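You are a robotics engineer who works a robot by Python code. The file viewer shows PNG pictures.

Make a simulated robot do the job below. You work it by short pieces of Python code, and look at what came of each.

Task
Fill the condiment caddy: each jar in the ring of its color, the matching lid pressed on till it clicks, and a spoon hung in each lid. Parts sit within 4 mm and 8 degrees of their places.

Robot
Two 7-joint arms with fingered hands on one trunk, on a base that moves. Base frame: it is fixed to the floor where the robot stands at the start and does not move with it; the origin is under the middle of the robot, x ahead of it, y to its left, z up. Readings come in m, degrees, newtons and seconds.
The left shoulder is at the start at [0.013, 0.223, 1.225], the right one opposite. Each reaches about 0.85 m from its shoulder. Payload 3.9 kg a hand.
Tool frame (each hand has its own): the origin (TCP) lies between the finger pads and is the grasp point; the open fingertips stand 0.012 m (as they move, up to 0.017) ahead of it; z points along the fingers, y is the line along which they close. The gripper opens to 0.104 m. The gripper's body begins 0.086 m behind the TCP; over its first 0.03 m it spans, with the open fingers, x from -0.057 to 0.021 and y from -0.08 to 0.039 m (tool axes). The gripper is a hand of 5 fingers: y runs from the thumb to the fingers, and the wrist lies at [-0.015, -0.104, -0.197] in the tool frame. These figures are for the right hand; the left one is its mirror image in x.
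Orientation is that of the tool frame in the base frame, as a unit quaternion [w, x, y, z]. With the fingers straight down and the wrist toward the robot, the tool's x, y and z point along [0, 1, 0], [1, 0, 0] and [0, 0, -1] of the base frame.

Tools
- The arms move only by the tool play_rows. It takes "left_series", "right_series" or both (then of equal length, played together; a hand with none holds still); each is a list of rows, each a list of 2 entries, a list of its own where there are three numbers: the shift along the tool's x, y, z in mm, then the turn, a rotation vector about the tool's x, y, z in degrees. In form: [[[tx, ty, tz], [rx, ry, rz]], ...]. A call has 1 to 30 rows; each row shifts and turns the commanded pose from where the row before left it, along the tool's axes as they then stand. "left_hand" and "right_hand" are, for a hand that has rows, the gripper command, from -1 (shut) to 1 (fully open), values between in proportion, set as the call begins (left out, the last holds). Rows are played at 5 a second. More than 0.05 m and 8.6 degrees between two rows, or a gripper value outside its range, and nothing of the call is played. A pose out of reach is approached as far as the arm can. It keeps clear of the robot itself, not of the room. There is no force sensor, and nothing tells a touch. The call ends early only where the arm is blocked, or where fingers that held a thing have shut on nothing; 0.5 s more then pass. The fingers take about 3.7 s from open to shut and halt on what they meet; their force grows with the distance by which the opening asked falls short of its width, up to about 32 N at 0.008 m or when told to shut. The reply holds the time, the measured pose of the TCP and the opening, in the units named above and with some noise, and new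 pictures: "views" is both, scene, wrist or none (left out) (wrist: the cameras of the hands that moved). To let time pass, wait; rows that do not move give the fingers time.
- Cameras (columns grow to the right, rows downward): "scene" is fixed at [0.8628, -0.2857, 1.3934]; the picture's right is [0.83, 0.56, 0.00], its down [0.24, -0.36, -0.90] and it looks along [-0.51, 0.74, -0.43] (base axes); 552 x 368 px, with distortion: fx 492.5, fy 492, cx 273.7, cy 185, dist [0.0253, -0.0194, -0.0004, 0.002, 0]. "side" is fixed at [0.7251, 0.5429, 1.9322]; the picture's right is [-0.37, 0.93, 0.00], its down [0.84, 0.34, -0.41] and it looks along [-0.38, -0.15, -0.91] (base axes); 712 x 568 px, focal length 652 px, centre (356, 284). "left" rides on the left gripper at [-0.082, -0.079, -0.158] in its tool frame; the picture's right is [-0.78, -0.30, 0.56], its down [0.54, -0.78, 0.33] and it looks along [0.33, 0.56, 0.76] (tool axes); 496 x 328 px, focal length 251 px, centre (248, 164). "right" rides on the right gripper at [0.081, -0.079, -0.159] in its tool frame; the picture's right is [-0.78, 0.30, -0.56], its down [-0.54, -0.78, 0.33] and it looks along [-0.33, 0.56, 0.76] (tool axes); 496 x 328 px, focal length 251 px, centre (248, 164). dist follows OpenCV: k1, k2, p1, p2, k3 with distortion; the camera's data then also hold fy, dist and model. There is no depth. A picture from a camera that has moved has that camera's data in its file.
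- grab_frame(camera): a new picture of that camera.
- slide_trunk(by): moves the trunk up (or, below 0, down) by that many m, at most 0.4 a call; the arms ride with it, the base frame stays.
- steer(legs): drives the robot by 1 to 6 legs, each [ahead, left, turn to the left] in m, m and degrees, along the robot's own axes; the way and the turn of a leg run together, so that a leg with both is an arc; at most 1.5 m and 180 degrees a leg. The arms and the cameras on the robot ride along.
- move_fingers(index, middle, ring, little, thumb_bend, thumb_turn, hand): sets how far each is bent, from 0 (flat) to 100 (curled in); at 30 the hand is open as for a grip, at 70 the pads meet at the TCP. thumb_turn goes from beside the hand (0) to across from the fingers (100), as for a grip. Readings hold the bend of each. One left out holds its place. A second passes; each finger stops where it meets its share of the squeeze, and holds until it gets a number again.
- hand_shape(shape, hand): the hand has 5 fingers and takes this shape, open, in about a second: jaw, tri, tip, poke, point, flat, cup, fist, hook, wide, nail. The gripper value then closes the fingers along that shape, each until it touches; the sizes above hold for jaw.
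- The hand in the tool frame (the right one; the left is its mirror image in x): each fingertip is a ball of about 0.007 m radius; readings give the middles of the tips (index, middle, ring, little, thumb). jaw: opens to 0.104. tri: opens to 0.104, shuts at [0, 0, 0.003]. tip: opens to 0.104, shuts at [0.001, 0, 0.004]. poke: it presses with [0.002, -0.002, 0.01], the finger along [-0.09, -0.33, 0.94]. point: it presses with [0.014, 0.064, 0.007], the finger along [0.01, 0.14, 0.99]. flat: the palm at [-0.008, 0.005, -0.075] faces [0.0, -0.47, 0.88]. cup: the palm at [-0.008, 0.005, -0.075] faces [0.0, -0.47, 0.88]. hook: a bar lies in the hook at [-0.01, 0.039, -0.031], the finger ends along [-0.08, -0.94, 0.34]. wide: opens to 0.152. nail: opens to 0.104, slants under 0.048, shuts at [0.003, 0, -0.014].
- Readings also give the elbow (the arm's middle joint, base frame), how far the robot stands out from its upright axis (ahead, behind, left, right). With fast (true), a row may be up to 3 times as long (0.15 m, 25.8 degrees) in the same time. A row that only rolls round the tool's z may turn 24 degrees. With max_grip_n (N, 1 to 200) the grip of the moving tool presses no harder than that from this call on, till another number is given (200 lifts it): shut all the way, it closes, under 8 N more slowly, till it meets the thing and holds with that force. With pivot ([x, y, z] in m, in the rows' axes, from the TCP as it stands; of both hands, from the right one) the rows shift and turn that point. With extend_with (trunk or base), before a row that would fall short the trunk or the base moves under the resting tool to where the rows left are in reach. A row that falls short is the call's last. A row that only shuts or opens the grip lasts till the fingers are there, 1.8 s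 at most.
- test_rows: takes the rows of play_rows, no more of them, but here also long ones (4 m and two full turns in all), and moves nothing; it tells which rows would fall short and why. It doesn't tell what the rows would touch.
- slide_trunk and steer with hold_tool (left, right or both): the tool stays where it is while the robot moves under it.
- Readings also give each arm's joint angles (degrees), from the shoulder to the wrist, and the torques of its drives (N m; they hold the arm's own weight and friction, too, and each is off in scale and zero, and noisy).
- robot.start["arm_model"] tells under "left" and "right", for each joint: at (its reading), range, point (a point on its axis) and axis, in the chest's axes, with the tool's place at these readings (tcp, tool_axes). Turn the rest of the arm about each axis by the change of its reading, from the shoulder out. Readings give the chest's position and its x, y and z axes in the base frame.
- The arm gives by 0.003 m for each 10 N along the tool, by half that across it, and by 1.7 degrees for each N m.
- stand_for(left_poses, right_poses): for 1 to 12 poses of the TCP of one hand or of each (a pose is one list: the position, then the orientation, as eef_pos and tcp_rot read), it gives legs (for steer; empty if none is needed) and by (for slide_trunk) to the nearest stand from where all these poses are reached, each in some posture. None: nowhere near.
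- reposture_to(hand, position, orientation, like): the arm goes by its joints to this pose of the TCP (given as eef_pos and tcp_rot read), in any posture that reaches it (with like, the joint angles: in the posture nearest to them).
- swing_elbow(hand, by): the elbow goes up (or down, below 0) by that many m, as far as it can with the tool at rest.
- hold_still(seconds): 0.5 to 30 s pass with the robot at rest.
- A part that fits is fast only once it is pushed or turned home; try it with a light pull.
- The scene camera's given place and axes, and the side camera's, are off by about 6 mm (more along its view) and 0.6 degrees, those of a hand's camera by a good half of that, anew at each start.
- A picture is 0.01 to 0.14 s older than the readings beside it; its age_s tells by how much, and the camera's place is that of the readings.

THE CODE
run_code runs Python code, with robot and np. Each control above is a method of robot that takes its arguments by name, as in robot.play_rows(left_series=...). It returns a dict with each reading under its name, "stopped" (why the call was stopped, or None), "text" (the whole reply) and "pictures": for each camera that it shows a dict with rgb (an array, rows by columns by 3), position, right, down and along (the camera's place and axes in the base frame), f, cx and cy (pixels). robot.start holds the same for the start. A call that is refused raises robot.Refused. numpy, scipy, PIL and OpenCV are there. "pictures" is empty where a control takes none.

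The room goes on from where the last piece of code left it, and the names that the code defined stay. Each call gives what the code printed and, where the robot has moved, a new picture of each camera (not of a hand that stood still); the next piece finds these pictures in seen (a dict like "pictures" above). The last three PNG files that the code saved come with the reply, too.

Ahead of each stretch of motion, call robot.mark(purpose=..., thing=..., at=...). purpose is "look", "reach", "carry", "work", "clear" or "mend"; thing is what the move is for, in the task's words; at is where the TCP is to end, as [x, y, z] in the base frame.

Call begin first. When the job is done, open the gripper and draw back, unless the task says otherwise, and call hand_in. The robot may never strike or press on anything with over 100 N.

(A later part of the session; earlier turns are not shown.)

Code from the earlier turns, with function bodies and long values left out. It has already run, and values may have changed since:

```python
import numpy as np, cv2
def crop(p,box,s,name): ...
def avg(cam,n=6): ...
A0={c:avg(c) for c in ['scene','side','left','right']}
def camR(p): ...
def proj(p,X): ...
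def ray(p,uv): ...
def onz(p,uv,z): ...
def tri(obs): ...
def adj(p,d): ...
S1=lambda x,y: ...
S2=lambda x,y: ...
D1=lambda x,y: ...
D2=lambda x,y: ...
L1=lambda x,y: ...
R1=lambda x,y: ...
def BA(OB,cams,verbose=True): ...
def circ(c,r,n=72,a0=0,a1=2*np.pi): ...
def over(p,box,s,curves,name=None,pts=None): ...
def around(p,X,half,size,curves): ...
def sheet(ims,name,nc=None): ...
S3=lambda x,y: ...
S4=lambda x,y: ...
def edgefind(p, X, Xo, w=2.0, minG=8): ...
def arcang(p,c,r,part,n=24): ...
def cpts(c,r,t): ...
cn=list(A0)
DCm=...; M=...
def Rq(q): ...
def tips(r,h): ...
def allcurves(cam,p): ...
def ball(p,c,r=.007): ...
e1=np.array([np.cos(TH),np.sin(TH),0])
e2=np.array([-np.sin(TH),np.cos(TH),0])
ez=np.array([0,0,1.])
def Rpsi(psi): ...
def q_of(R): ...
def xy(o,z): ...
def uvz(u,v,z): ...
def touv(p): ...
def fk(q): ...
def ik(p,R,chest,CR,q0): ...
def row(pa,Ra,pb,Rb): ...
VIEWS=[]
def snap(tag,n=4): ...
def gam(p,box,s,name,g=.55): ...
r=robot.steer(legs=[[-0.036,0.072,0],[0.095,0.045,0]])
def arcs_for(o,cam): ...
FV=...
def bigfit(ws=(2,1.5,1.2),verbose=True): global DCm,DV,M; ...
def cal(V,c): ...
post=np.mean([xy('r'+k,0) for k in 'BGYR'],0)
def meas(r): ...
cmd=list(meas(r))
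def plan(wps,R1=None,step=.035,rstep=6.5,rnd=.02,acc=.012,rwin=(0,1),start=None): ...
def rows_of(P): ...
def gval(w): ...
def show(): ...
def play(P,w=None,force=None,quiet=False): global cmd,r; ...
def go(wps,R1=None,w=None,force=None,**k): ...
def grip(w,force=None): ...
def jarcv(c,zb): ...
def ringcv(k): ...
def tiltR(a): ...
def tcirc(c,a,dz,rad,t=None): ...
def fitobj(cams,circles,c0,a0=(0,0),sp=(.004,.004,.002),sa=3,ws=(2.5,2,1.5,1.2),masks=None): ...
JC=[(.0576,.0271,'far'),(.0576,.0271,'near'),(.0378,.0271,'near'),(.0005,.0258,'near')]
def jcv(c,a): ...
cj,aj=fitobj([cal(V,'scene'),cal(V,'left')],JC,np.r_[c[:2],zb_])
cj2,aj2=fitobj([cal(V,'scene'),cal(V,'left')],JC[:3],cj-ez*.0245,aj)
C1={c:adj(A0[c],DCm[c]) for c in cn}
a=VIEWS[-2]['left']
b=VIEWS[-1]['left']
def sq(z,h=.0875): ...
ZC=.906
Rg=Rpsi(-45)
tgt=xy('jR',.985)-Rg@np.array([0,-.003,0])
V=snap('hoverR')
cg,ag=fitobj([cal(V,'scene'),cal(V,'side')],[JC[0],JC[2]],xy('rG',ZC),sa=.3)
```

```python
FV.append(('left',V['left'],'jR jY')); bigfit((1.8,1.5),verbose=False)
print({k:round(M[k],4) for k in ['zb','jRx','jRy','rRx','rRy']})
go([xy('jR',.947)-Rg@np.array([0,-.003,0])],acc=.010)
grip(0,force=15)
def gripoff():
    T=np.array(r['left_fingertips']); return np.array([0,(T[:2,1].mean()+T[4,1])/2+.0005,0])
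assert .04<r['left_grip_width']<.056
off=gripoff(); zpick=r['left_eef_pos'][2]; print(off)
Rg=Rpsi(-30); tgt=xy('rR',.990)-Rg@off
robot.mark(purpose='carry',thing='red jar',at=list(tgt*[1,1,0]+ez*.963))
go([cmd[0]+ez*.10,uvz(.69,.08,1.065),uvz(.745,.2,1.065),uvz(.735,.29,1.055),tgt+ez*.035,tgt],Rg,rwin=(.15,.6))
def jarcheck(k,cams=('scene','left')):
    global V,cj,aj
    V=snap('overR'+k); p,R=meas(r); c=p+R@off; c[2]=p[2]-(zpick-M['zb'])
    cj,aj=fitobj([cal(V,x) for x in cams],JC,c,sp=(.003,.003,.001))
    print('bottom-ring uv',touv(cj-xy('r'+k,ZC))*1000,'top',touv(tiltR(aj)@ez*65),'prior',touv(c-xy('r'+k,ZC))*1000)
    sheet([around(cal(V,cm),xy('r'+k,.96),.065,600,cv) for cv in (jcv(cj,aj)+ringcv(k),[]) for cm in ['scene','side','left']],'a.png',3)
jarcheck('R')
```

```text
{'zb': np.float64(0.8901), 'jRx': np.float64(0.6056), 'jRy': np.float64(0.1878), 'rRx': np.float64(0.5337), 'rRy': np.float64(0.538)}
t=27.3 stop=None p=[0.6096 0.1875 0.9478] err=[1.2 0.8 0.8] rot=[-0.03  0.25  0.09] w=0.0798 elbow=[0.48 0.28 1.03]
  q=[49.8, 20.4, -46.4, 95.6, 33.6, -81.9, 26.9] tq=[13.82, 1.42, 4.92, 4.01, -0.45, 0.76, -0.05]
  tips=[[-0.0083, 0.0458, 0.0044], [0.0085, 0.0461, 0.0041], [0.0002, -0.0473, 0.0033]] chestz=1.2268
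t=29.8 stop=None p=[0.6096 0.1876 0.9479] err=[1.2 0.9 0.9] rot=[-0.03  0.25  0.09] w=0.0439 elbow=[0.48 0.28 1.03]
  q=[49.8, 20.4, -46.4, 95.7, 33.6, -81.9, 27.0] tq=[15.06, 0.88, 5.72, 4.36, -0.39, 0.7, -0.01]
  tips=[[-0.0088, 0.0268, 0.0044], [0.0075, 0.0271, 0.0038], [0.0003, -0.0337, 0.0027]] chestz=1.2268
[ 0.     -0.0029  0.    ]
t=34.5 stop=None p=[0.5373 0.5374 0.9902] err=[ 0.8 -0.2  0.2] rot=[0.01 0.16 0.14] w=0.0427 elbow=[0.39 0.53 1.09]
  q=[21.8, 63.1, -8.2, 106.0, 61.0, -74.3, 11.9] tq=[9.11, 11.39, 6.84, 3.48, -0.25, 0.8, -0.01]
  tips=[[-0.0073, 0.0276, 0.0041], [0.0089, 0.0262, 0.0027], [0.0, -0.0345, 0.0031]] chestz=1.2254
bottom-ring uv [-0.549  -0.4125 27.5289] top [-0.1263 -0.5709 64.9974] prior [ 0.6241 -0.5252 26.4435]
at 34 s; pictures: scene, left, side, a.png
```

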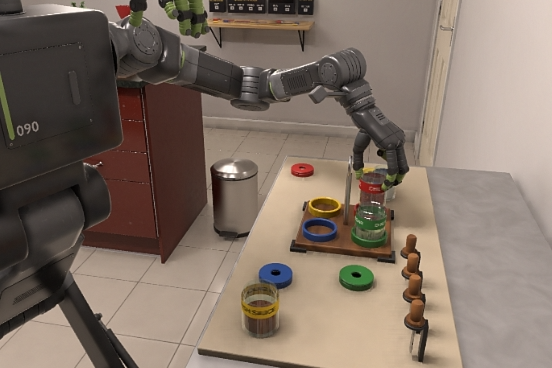

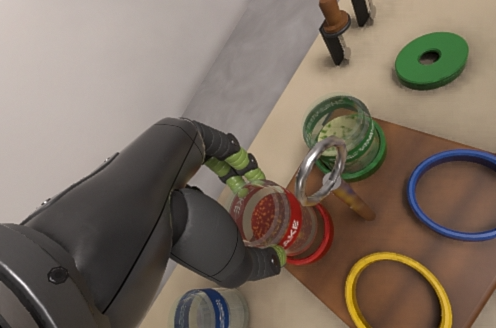

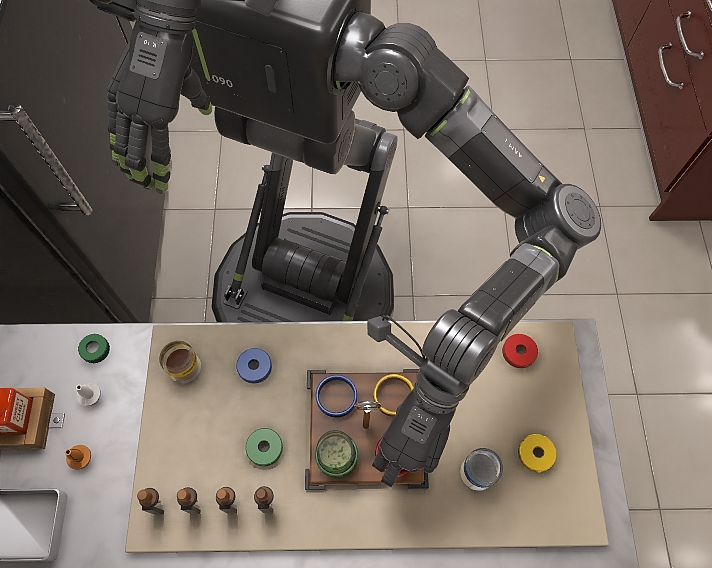

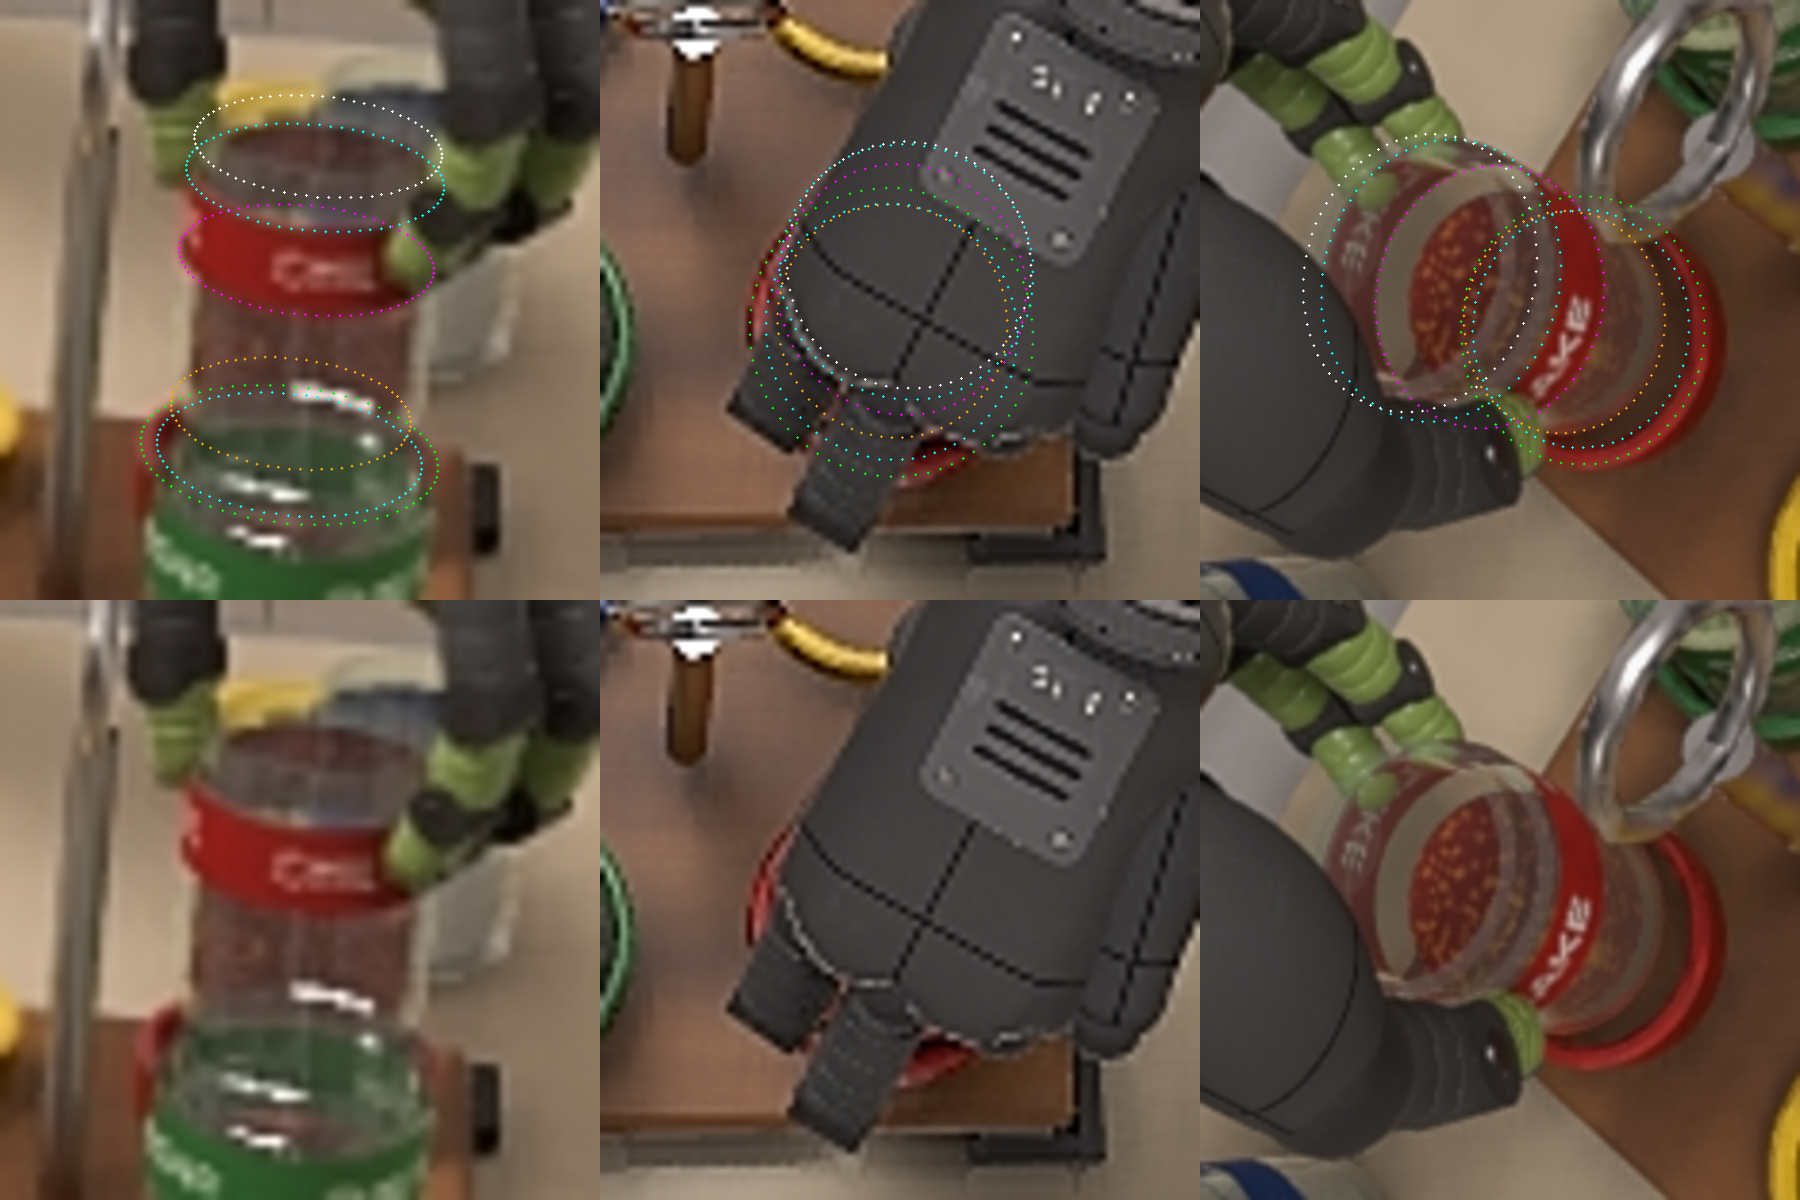

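```python
FV.append(('left',V['left'],'lG rB rY s4 jB')); bigfit((1.8,1.5),verbose=False)
def setjar(k,name,d=np.zeros(3),w=.078):
    go([(cmd[0]+d)*[1,1,0]+ez*.9628],acc=.004,step=.008)
    assert r['left_eef_pos'][2]<.9655
    robot.mark(purpose='clear',thing=name,at=list(cmd[0]+ez*.05))
    grip(w)
setjar('R','red jar')
robot.mark(purpose='reach',thing='blue jar',at=list(xy('jB',.947)))
Rg=Rpsi(-30); tgt=xy('jB',.947)-Rg@np.array([0,-.003,0])
go([cmd[0]+ez*.052,tgt+ez*.06,tgt],Rg,step=.03,rnd=.016)
V=snap('atB')
sheet([around(cal(V,c),xy('jB',.94),.07,600,jarcv(xy('jB',0),M['zb'])) for c in ['scene','side','left']],'a.png')
cg,ag=fitobj([cal(V,'scene'),cal(V,'side')],[JC[0],JC[2]],xy('rR',ZC),sa=.3); print(touv(cg-xy('rR',ZC))*1000)
```

```text
t=35.9 stop=None p=[0.5349 0.5371 0.964 ] err=[-1.6 -0.5  1.2] rot=[0.01 0.16 0.14] w=0.0427 elbow=[0.39 0.53 1.08]
  q=[18.2, 62.2, -8.2, 105.3, 59.2, -70.7, 11.4] tq=[8.34, 11.83, 6.81, 2.88, -0.23, 0.9, -0.05]
  tips=[[-0.0073, 0.0276, 0.0041], [0.0089, 0.0262, 0.0027], [0.0, -0.0345, 0.0031]] chestz=1.2254
t=37.4 stop=None p=[0.5347 0.5367 0.9638] err=[-1.8 -0.9  1. ] rot=[0.01 0.16 0.14] w=0.0798 elbow=[0.39 0.53 1.08]
  q=[18.1, 62.2, -8.3, 105.3, 59.2, -70.6, 11.4] tq=[8.14, 11.63, 6.28, 2.88, -0.19, 0.8, -0.04]
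  tips=[[-0.0087, 0.0466, 0.0042], [0.0083, 0.0456, 0.0044], [-0.0004, -0.0473, 0.0027]] chestz=1.2254
t=39.8 stop=None p=[0.5103 0.6644 0.9474] err=[-0.3 -0.1  0.4] rot=[0.01 0.16 0.14] w=0.0798 elbow=[0.36 0.56 1.1 ]
  q=[3.5, 66.9, 8.5, 89.3, 73.5, -64.3, -12.0] tq=[7.49, 14.6, 6.62, 2.91, -0.05, 0.88, -0.06]
  tips=[[-0.0087, 0.0466, 0.0042], [0.0083, 0.0456, 0.0044], [-0.0004, -0.0473, 0.0027]] chestz=1.2254
[-1.2402  0.7315 -0.3261]
at 40 s; pictures: scene, left, side, a.png
```

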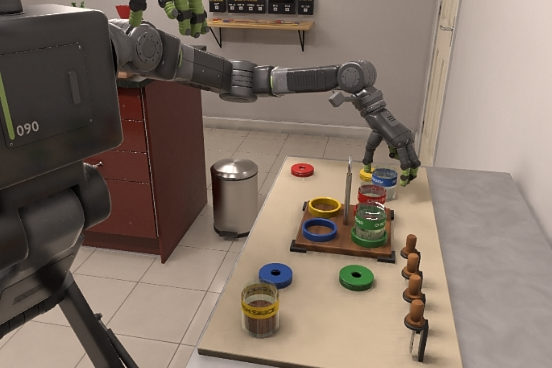

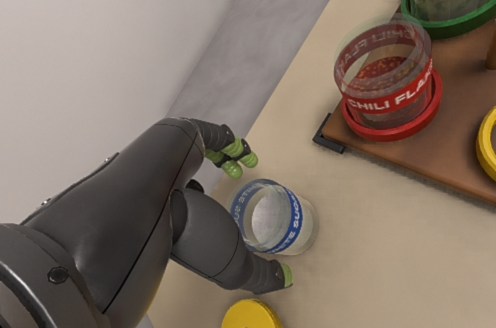

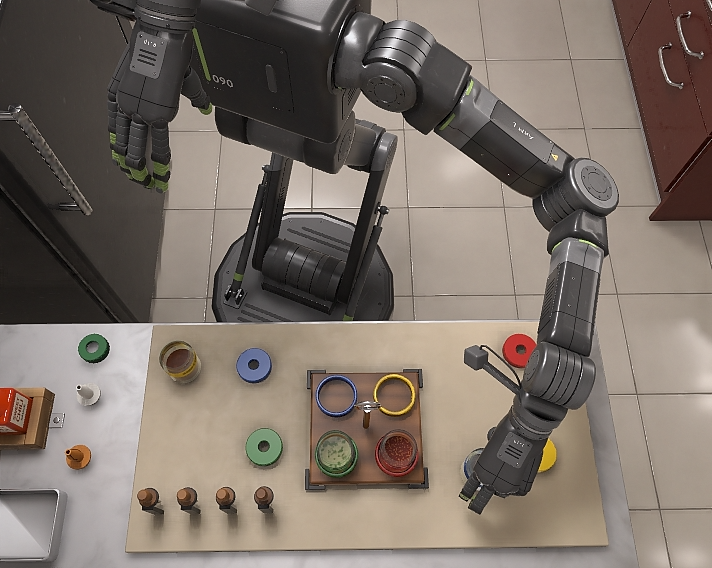

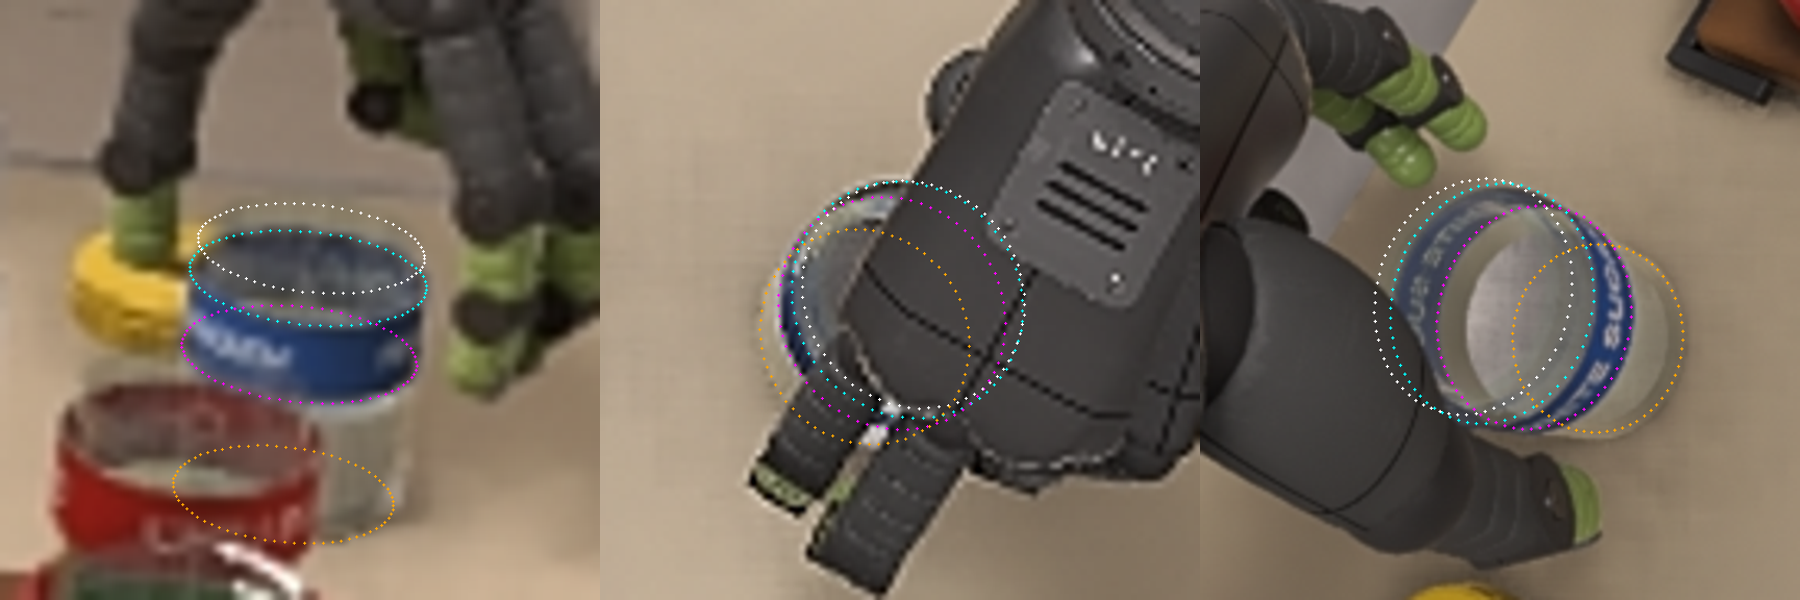

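```python
FV.append(('left',V['left'],'jB'))
grip(0,force=15)
assert .04<r['left_grip_width']<.056
off=gripoff(); zpick=r['left_eef_pos'][2]; print(off)
Rg=Rpsi(-90); tgt=xy('rB',.990)-Rg@off
robot.mark(purpose='carry',thing='blue jar',at=list(tgt*[1,1,0]+ez*.963))
go([cmd[0]+ez*.06,uvz(.60,.40,1.015),uvz(.555,.31,1.015),uvz(.555,.19,1.015),tgt+ez*.018,tgt],Rg,rwin=(.15,.7))
jarcheck('B')
```

```text
t=42.2 stop=None p=[0.5103 0.6643 0.9472] err=[-0.3 -0.2  0.2] rot=[0.01 0.16 0.14] w=0.0436 elbow=[0.36 0.56 1.1 ]
  q=[3.5, 66.9, 8.5, 89.4, 73.4, -64.3, -11.9] tq=[7.74, 15.22, 7.01, 3.02, 0.21, 0.88, 0.03]
  tips=[[-0.0092, 0.0262, 0.0048], [0.0094, 0.0251, 0.004], [-0.0003, -0.0355, 0.0022]] chestz=1.2254
[ 0.     -0.0044  0.    ]
t=46.7 stop=None p=[0.4863 0.4119 0.9909] err=[-0.  -1.6  0.9] rot=[-0.02  0.11  0.29] w=0.0417 elbow=[0.42 0.49 1.08]
  q=[32.7, 56.9, -18.8, 106.1, 89.7, -84.0, -37.2] tq=[9.3, 9.39, 6.75, 2.86, 0.37, 0.78, -0.06]
  tips=[[-0.0092, 0.0262, 0.0048], [0.0078, 0.0255, 0.0037], [0.002, -0.0347, 0.0021]] chestz=1.2254
bottom-ring uv [ 0.8204 -1.0498 28.1586] top [-1.9614 -1.5733 64.9514] prior [-0.6414 -1.4482 27.5663]
at 47 s; pictures: scene, left, side, a.png
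```

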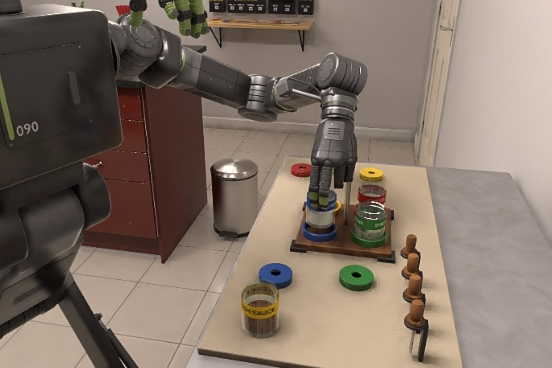

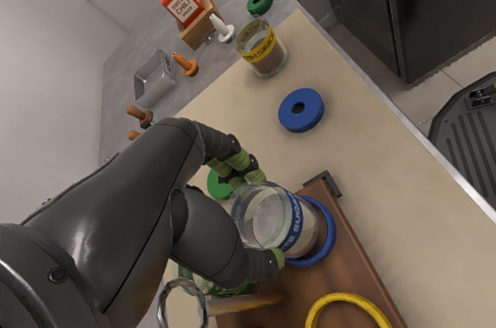

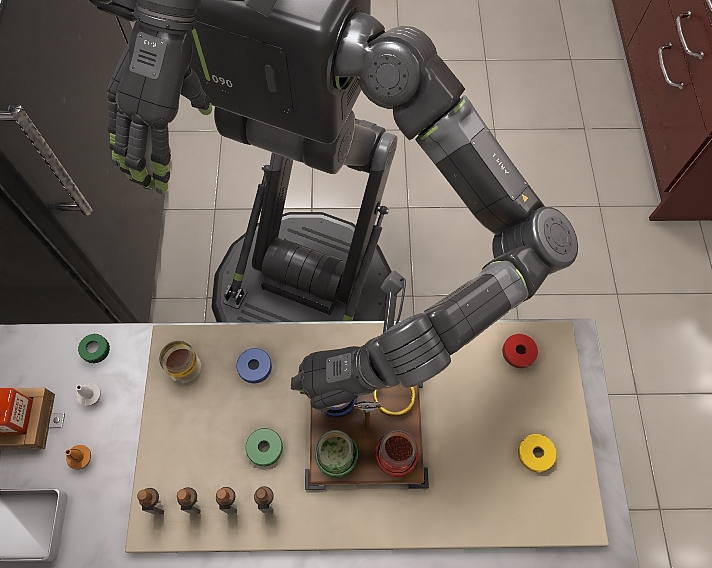

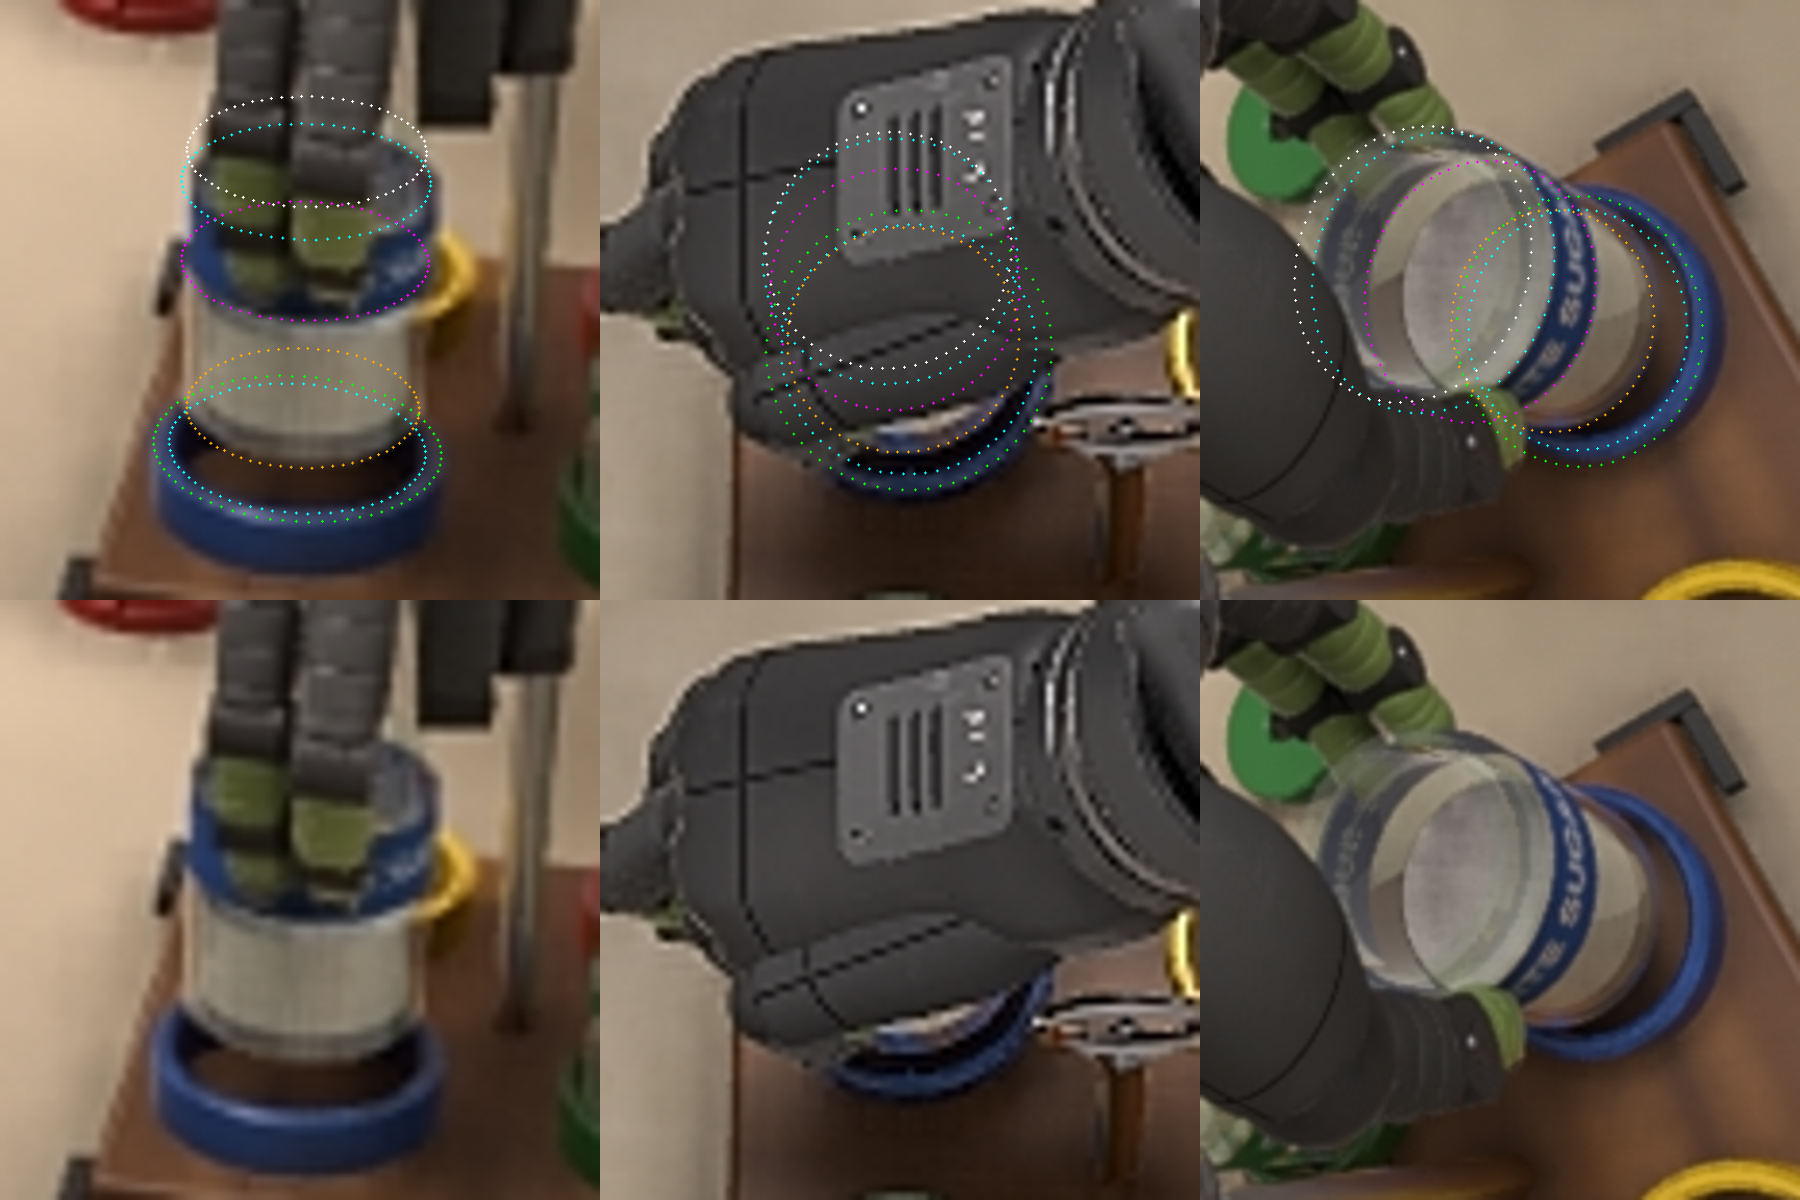

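```python
FV.append(('left',V['left'],'lB rB rY jY')); bigfit((1.8,1.5))
setjar('B','blue jar',d=-.0006*e1+.0007*e2)
robot.mark(purpose='reach',thing='yellow jar',at=list(xy('jY',.947)))
Rg=Rpsi(-50); tgt=xy('jY',.947)-Rg@np.array([0,-.003,0])
go([cmd[0]+ez*.055,tgt+ez*.065,tgt],Rg,rwin=(.2,.8))
V=snap('atY')
sheet([around(cal(V,c),xy('jY',.94),.07,600,jarcv(xy('jY',0),M['zb'])) for c in ['scene','side','left']],'a.png')
```

```text
scene [-3.9  1.  -8.6] [-0.02  0.09 -0.32]
side [-0.1 -1.6 -1.4] [ 0.24  0.25 -0.33]
left [-2.8 -0.4  2.5] [-0.17 -0.25 -0.07]
right [-2.6 -0.3  0.2] [ 0.01 -0.01  0.07]
2 [ 0.  -0.3 -0.2] [ 0.14 -0.03 -0.01]
3 [-0.2 -0.1  0.1] [ 0.    0.02 -0.01]
4 [ 0.1  0.1 -0.4] [ 0.01  0.07 -0.07]
5 [-0.2  0.2  0.6] [-0.08 -0.12 -0.03]
6 [-0.1  0.  -0.1] [ 0.   -0.02  0.04]
7 [-0.1  0.4 -0.1] [-0.05  0.01  0.  ]
8 [-0.4  0.2  0.1] [ 0.03 -0.03  0.17]
9 [ 0.3 -0.1  0.1] [ 0.01  0.06 -0.02]
10 [ 0.2 -0.4 -0.4] [-0.07 -0.03 -0.03]
11 [-0.2 -0.6  0.1] [ 0.08 -0.01 -0.  ]
12 [0.  0.5 0.2] [-0.14 -0.02 -0.03]
265.5271428112427 zlt=0.9051(1.8) zlb=0.8927(1.8) rl=0.0281(0.1) rh=0.0084(0.1) zrt=0.9232(1.7) zrb=0.9085(1.7) rro=0.0323(0.1) rri=0.0289(0.1) zbt=0.9478(1.7) zbb=0.9281(1.7) rb=0.0272(0.1) zs=0.9832(1.7) rs=0.0075(0.2) lBx=0.4839(0.6) lBy=0.2700(0.6) lGx=0.5976(0.7) lGy=0.3430(0.6) lRx=0.2925(0.7) lRy=0.6696(0.7) lYx=0.4443(0.7) lYy=0.7415(0.7) rBx=0.4836(0.6) rBy=0.4178(0.5) rGx=0.5684(0.6) rGy=0.4538(0.6) rYx=0.4477(0.6) rYy=0.5030(0.5) rRx=0.5327(0.6) rRy=0.5384(0.6) jYx=0.5290(0.7) jYy=0.1637(0.7) jRx=0.6050(0.7) jRy=0.1884(0.7) jBx=0.5064(0.6) jBy=0.6648(0.6) jGx=0.4957(0.7) jGy=0.8071(0.8) s1x=0.7318(1.0) s1y=0.2310(1.0) s2x=0.7102(1.0) s2y=0.2816(0.8) s3x=0.6890(0.8) s3y=0.3323(0.7) s4x=0.6674(0.8) s4y=0.3829(0.7) zb=0.8901(1.9)
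t=48.6 stop=None p=[0.4861 0.4141 0.9638] err=[0.6 0.2 1. ] rot=[-0.    0.    0.29] w=0.0424 elbow=[0.42 0.49 1.07]
  q=[28.8, 56.8, -18.9, 105.6, 88.3, -80.8, -39.7] tq=[8.78, 9.65, 5.87, 3.02, 0.47, 0.43, -0.03]
  tips=[[-0.009, 0.0252, 0.0048], [0.0078, 0.0255, 0.0037], [-0.0004, -0.0358, 0.0026]] chestz=1.2254
t=50.3 stop=None p=[0.4859 0.414  0.9643] err=[0.4 0.1 1.5] rot=[0.07 0.25 0.29] w=0.0797 elbow=[0.41 0.49 1.07]
  q=[28.7, 56.9, -18.9, 105.6, 88.3, -80.8, -39.7] tq=[8.69, 8.94, 6.17, 3.0, 0.44, 0.59, -0.09]
  tips=[[-0.0092, 0.0454, 0.0041], [0.0094, 0.0461, 0.0043], [-0.0006, -0.0484, 0.0028]] chestz=1.2254
t=53.5 stop=None p=[0.5324 0.1622 0.9468] err=[ 0.7 -0.1 -0.2] rot=[-0.26 -0.02  0.19] w=0.0797 elbow=[0.47 0.31 1.01]
  q=[45.0, 22.8, -49.4, 111.1, 32.4, -86.8, 32.2] tq=[12.35, 1.31, 5.42, 4.37, -0.47, 0.67, -0.06]
  tips=[[-0.0092, 0.0454, 0.0041], [0.0094, 0.0461, 0.0043], [-0.0006, -0.0484, 0.0028]] chestz=1.2259
at 54 s; pictures: scene, left, side, a.png
```

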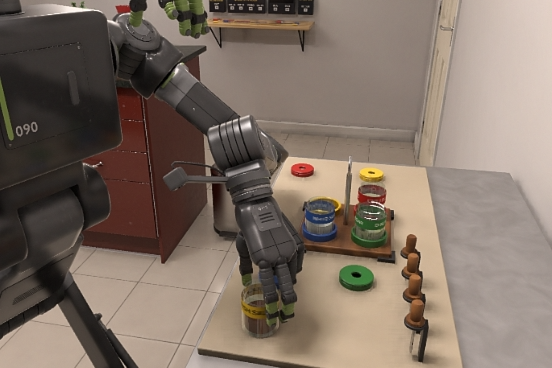

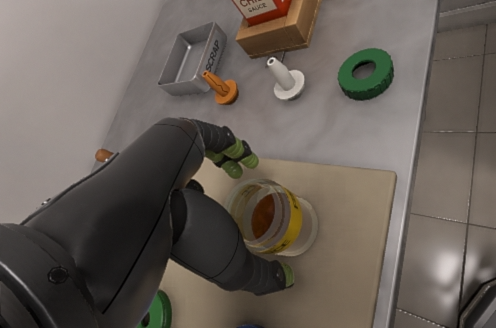

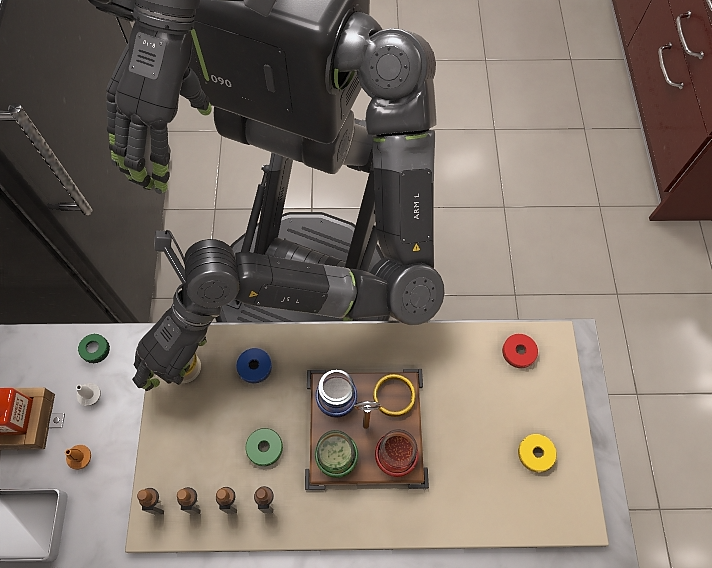

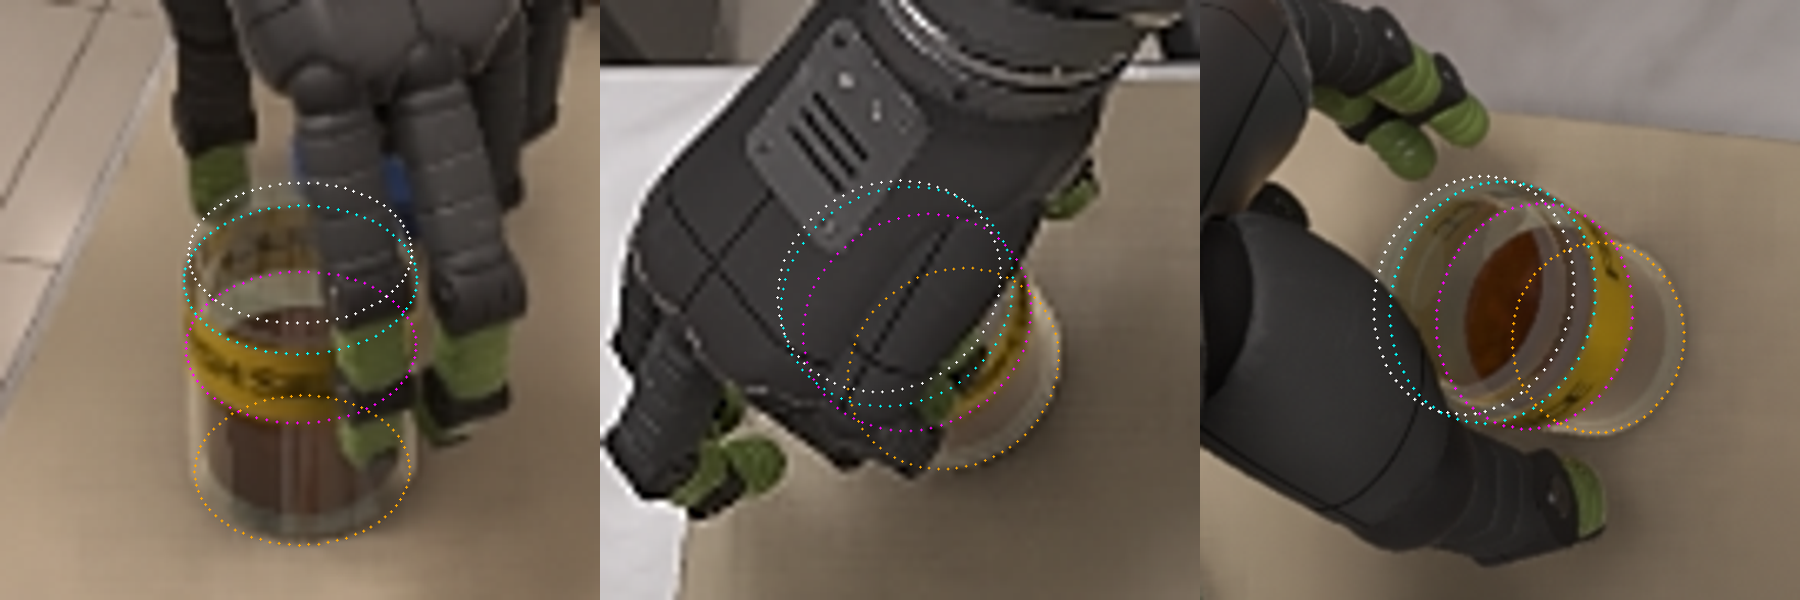

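```python
FV.append(('left',V['left'],'jY'))
grip(0,force=15)
assert .04<r['left_grip_width']<.056
off=gripoff(); zpick=r['left_eef_pos'][2]; print(off)
Rg=Rpsi(20); tgt=xy('rY',.990)-Rg@off
robot.mark(purpose='carry',thing='yellow jar',at=list(tgt*[1,1,0]+ez*.963))
go([cmd[0]+ez*.07,uvz(.555,.10,1.043),uvz(.555,.23,1.043),uvz(.575,.30,1.035),tgt+ez*.022,tgt],Rg,rwin=(.25,.88))
jarcheck('Y')
```

```text
t=56.1 stop=None p=[0.5325 0.1622 0.947 ] err=[ 0.8 -0.1  0. ] rot=[-0.26 -0.02  0.19] w=0.0441 elbow=[0.47 0.31 1.01]
  q=[45.0, 22.8, -49.4, 111.1, 32.3, -86.7, 32.2] tq=[11.97, 1.48, 5.06, 3.94, -0.52, 0.71, 0.09]
  tips=[[-0.0098, 0.0275, 0.0036], [0.0089, 0.0271, 0.0036], [-0.0003, -0.0343, 0.0038]] chestz=1.2259
[ 0.    -0.003  0.   ]
t=60.6 stop=None p=[0.4474 0.5054 0.9907] err=[-2.5  0.4  0.7] rot=[ 0.14  0.31 -0.03] w=0.0445 elbow=[0.4  0.55 1.16]
  q=[38.3, 75.7, -40.4, 131.8, 43.2, -97.1, 88.8] tq=[6.64, 9.83, 6.63, 1.61, -0.92, 0.1, 0.02]
  tips=[[-0.0098, 0.0275, 0.0036], [0.0089, 0.0271, 0.0036], [-0.0016, -0.0347, 0.0032]] chestz=1.226
bottom-ring uv [-2.1301  0.0175 28.611 ] top [ 0.9595  0.241  64.9925] prior [-2.1944  1.3419 27.7663]
at 61 s; pictures: scene, left, side, a.png
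```

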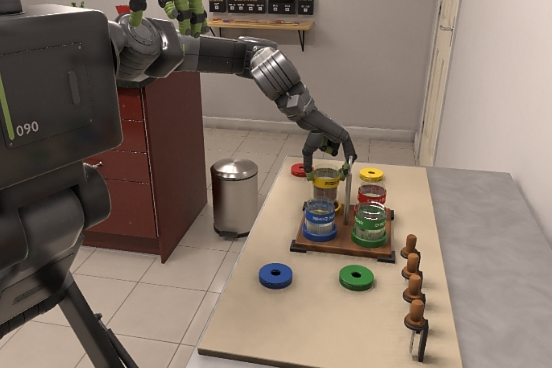

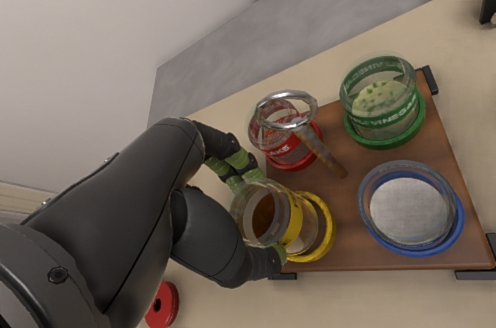

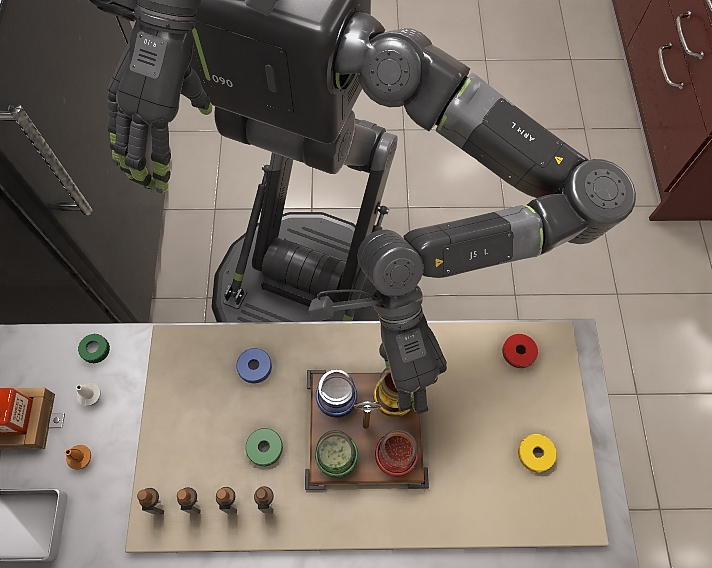

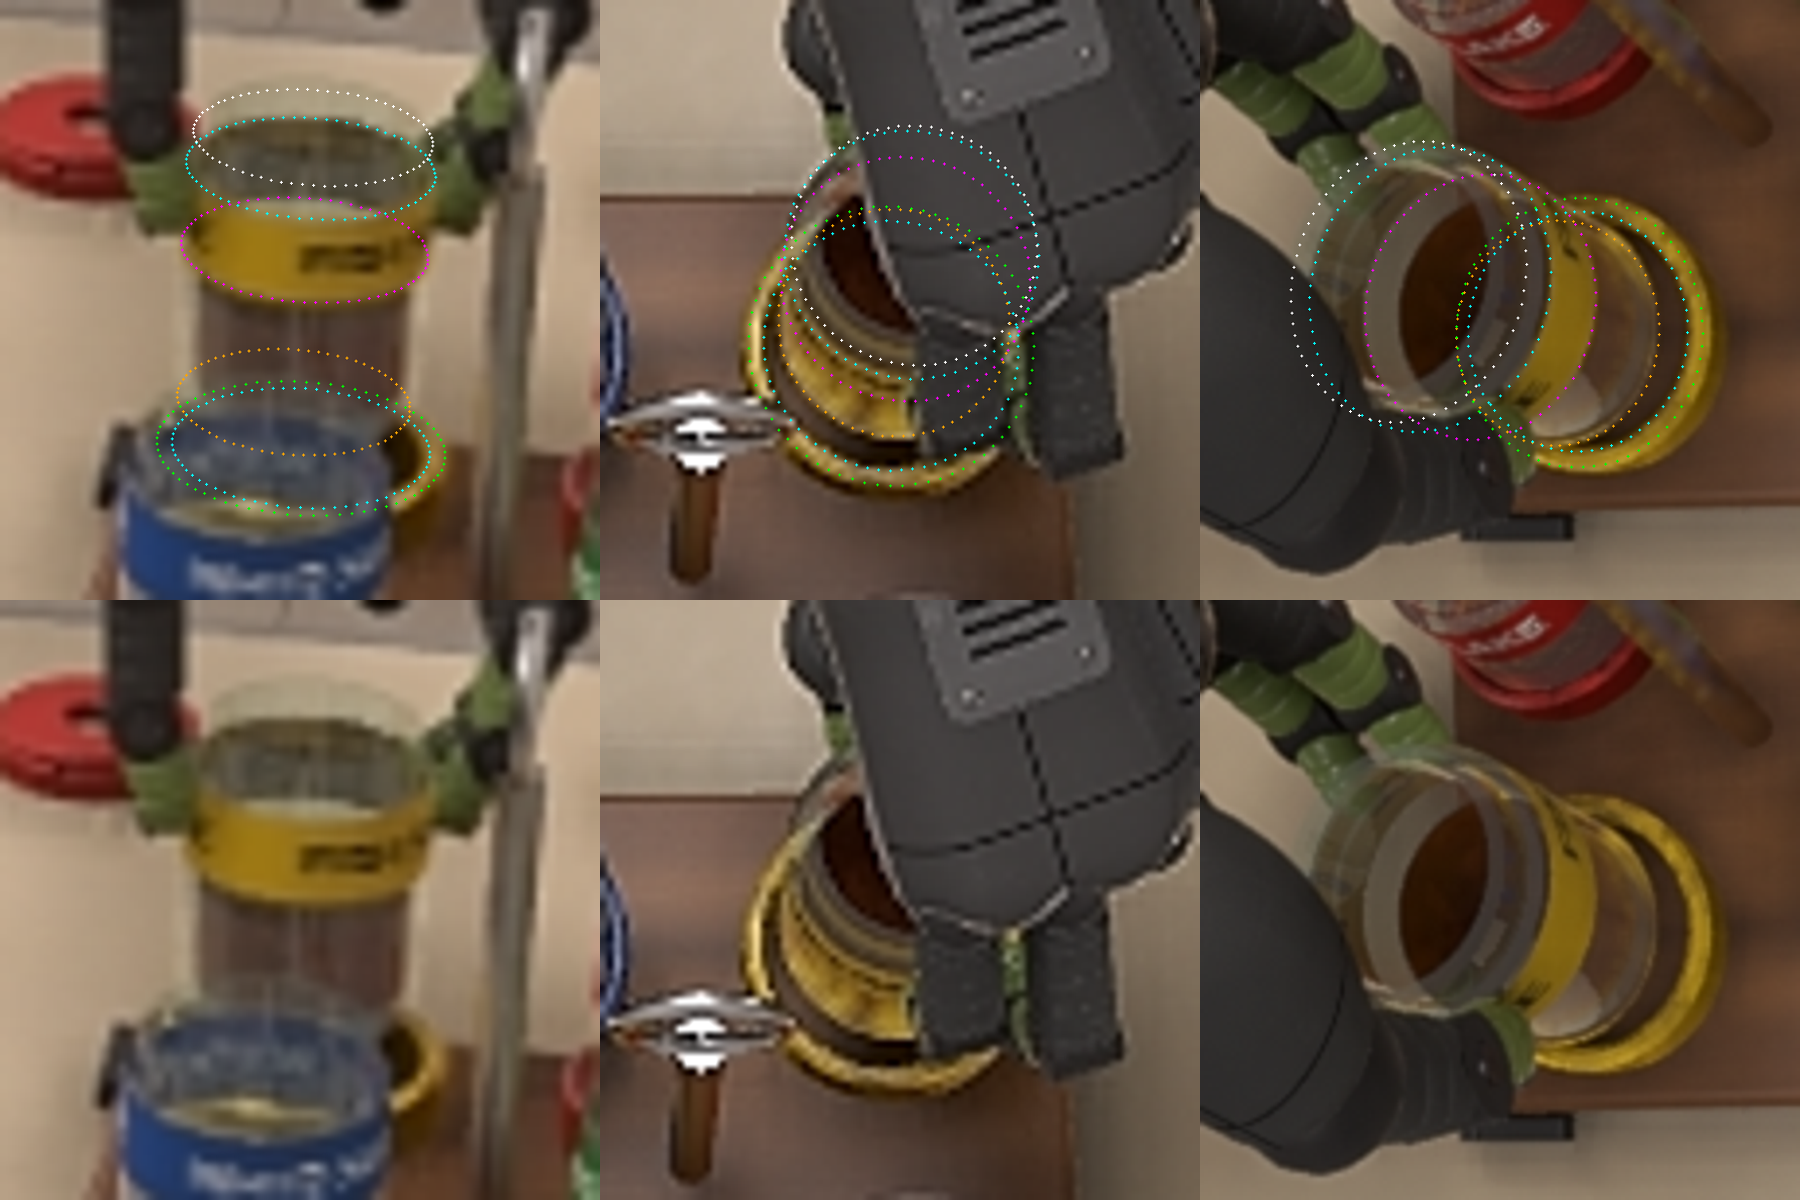

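```python
go([cmd[0]+.0013*e1-ez*.005,(cmd[0]+.0013*e1)*[1,1,0]+ez*.9628],acc=.004,step=.008,rnd=.002)
assert r['left_eef_pos'][2]<.9655
robot.mark(purpose='clear',thing='yellow jar',at=list(cmd[0]+ez*.05))
grip(.078)
robot.mark(purpose='reach',thing='red lid',at=list(xy('lR',.903)))
Rg=Rpsi(0); tgt=xy('lR',.93)-Rg@np.array([0,-.003,0])
go([cmd[0]+ez*.052,cmd[0]+ez*.05+.06*e2-.015*e1,tgt+ez*.045,tgt],Rg,rwin=(.25,.85))
V=snap('hoverLR')
def lidcv(c,a=(0,0)): return [tcirc(c,a,0,M['rl']),tcirc(c,a,-.0124,M['rl']),tcirc(c,a,0,M['rh'],np.linspace(0,6.28,24))]
sheet([around(cal(V,c),xy('lR',.91),.06,600,lidcv(xy('lR',M['zlt']))) for c in ['scene','side','left']],'a.png')
def jarsfit(Vs,k,cams=('scene','side')):
    return fitobj([cal(v,c) for v in Vs for c in cams],[JC[0],JC[2]],xy('r'+k,ZC),sa=.1,sp=(.003,.003,.0005))
for k in 'GRBY': print(k,touv(jarsfit([V],k)[0]-xy('r'+k,ZC))*1000)
sheet([over(V['scene'],(285,170,405,270),8,[]),over(V['side'],(300,365,430,495),6,[])],'b.png')
```

```text
t=62.5 stop=None p=[0.4511 0.5055 0.9637] err=[-0.  -0.   0.9] rot=[ 0.14  0.31 -0.03] w=0.0439 elbow=[0.4  0.55 1.15]
  q=[35.1, 74.7, -42.5, 130.2, 39.0, -94.0, 90.2] tq=[7.34, 9.47, 6.12, 1.62, -0.91, 0.01, -0.06]
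  tips=[[-0.0098, 0.0275, 0.0036], [0.0089, 0.0271, 0.0036], [0.0001, -0.0336, 0.003]] chestz=1.226
t=64.3 stop=None p=[0.4516 0.5058 0.9636] err=[0.5 0.3 0.8] rot=[ 0.14  0.31 -0.03] w=0.0792 elbow=[0.4  0.55 1.15]
  q=[35.1, 74.6, -42.5, 130.1, 38.9, -93.9, 90.1] tq=[6.72, 9.28, 5.94, 1.52, -0.81, 0.02, -0.07]
  tips=[[-0.0089, 0.0464, 0.0048], [0.0095, 0.046, 0.0033], [0.0001, -0.0474, 0.0026]] chestz=1.226
t=67.2 stop=None p=[0.2937 0.6692 0.9312] err=[-1.6 -1.6  1.2] rot=[-0.13 -0.19  0.36] w=0.0793 elbow=[0.22 0.59 1.34]
  q=[45.7, 122.8, -88.5, 125.6, 34.7, -20.2, 74.0] tq=[-1.15, 9.54, 5.41, -0.89, -0.47, 0.2, 0.06]
  tips=[[-0.0089, 0.0464, 0.0048], [0.0095, 0.046, 0.0033], [0.0001, -0.0474, 0.0026]] chestz=1.225
G [-1.1338 -1.3395 -0.0745]
R [-0.8551  0.7319  0.0411]
B [-0.746   0.7998  0.2129]
Y [0.9085 0.1755 0.1111]
at 67 s; pictures: scene, left, side, a.png, b.png
```

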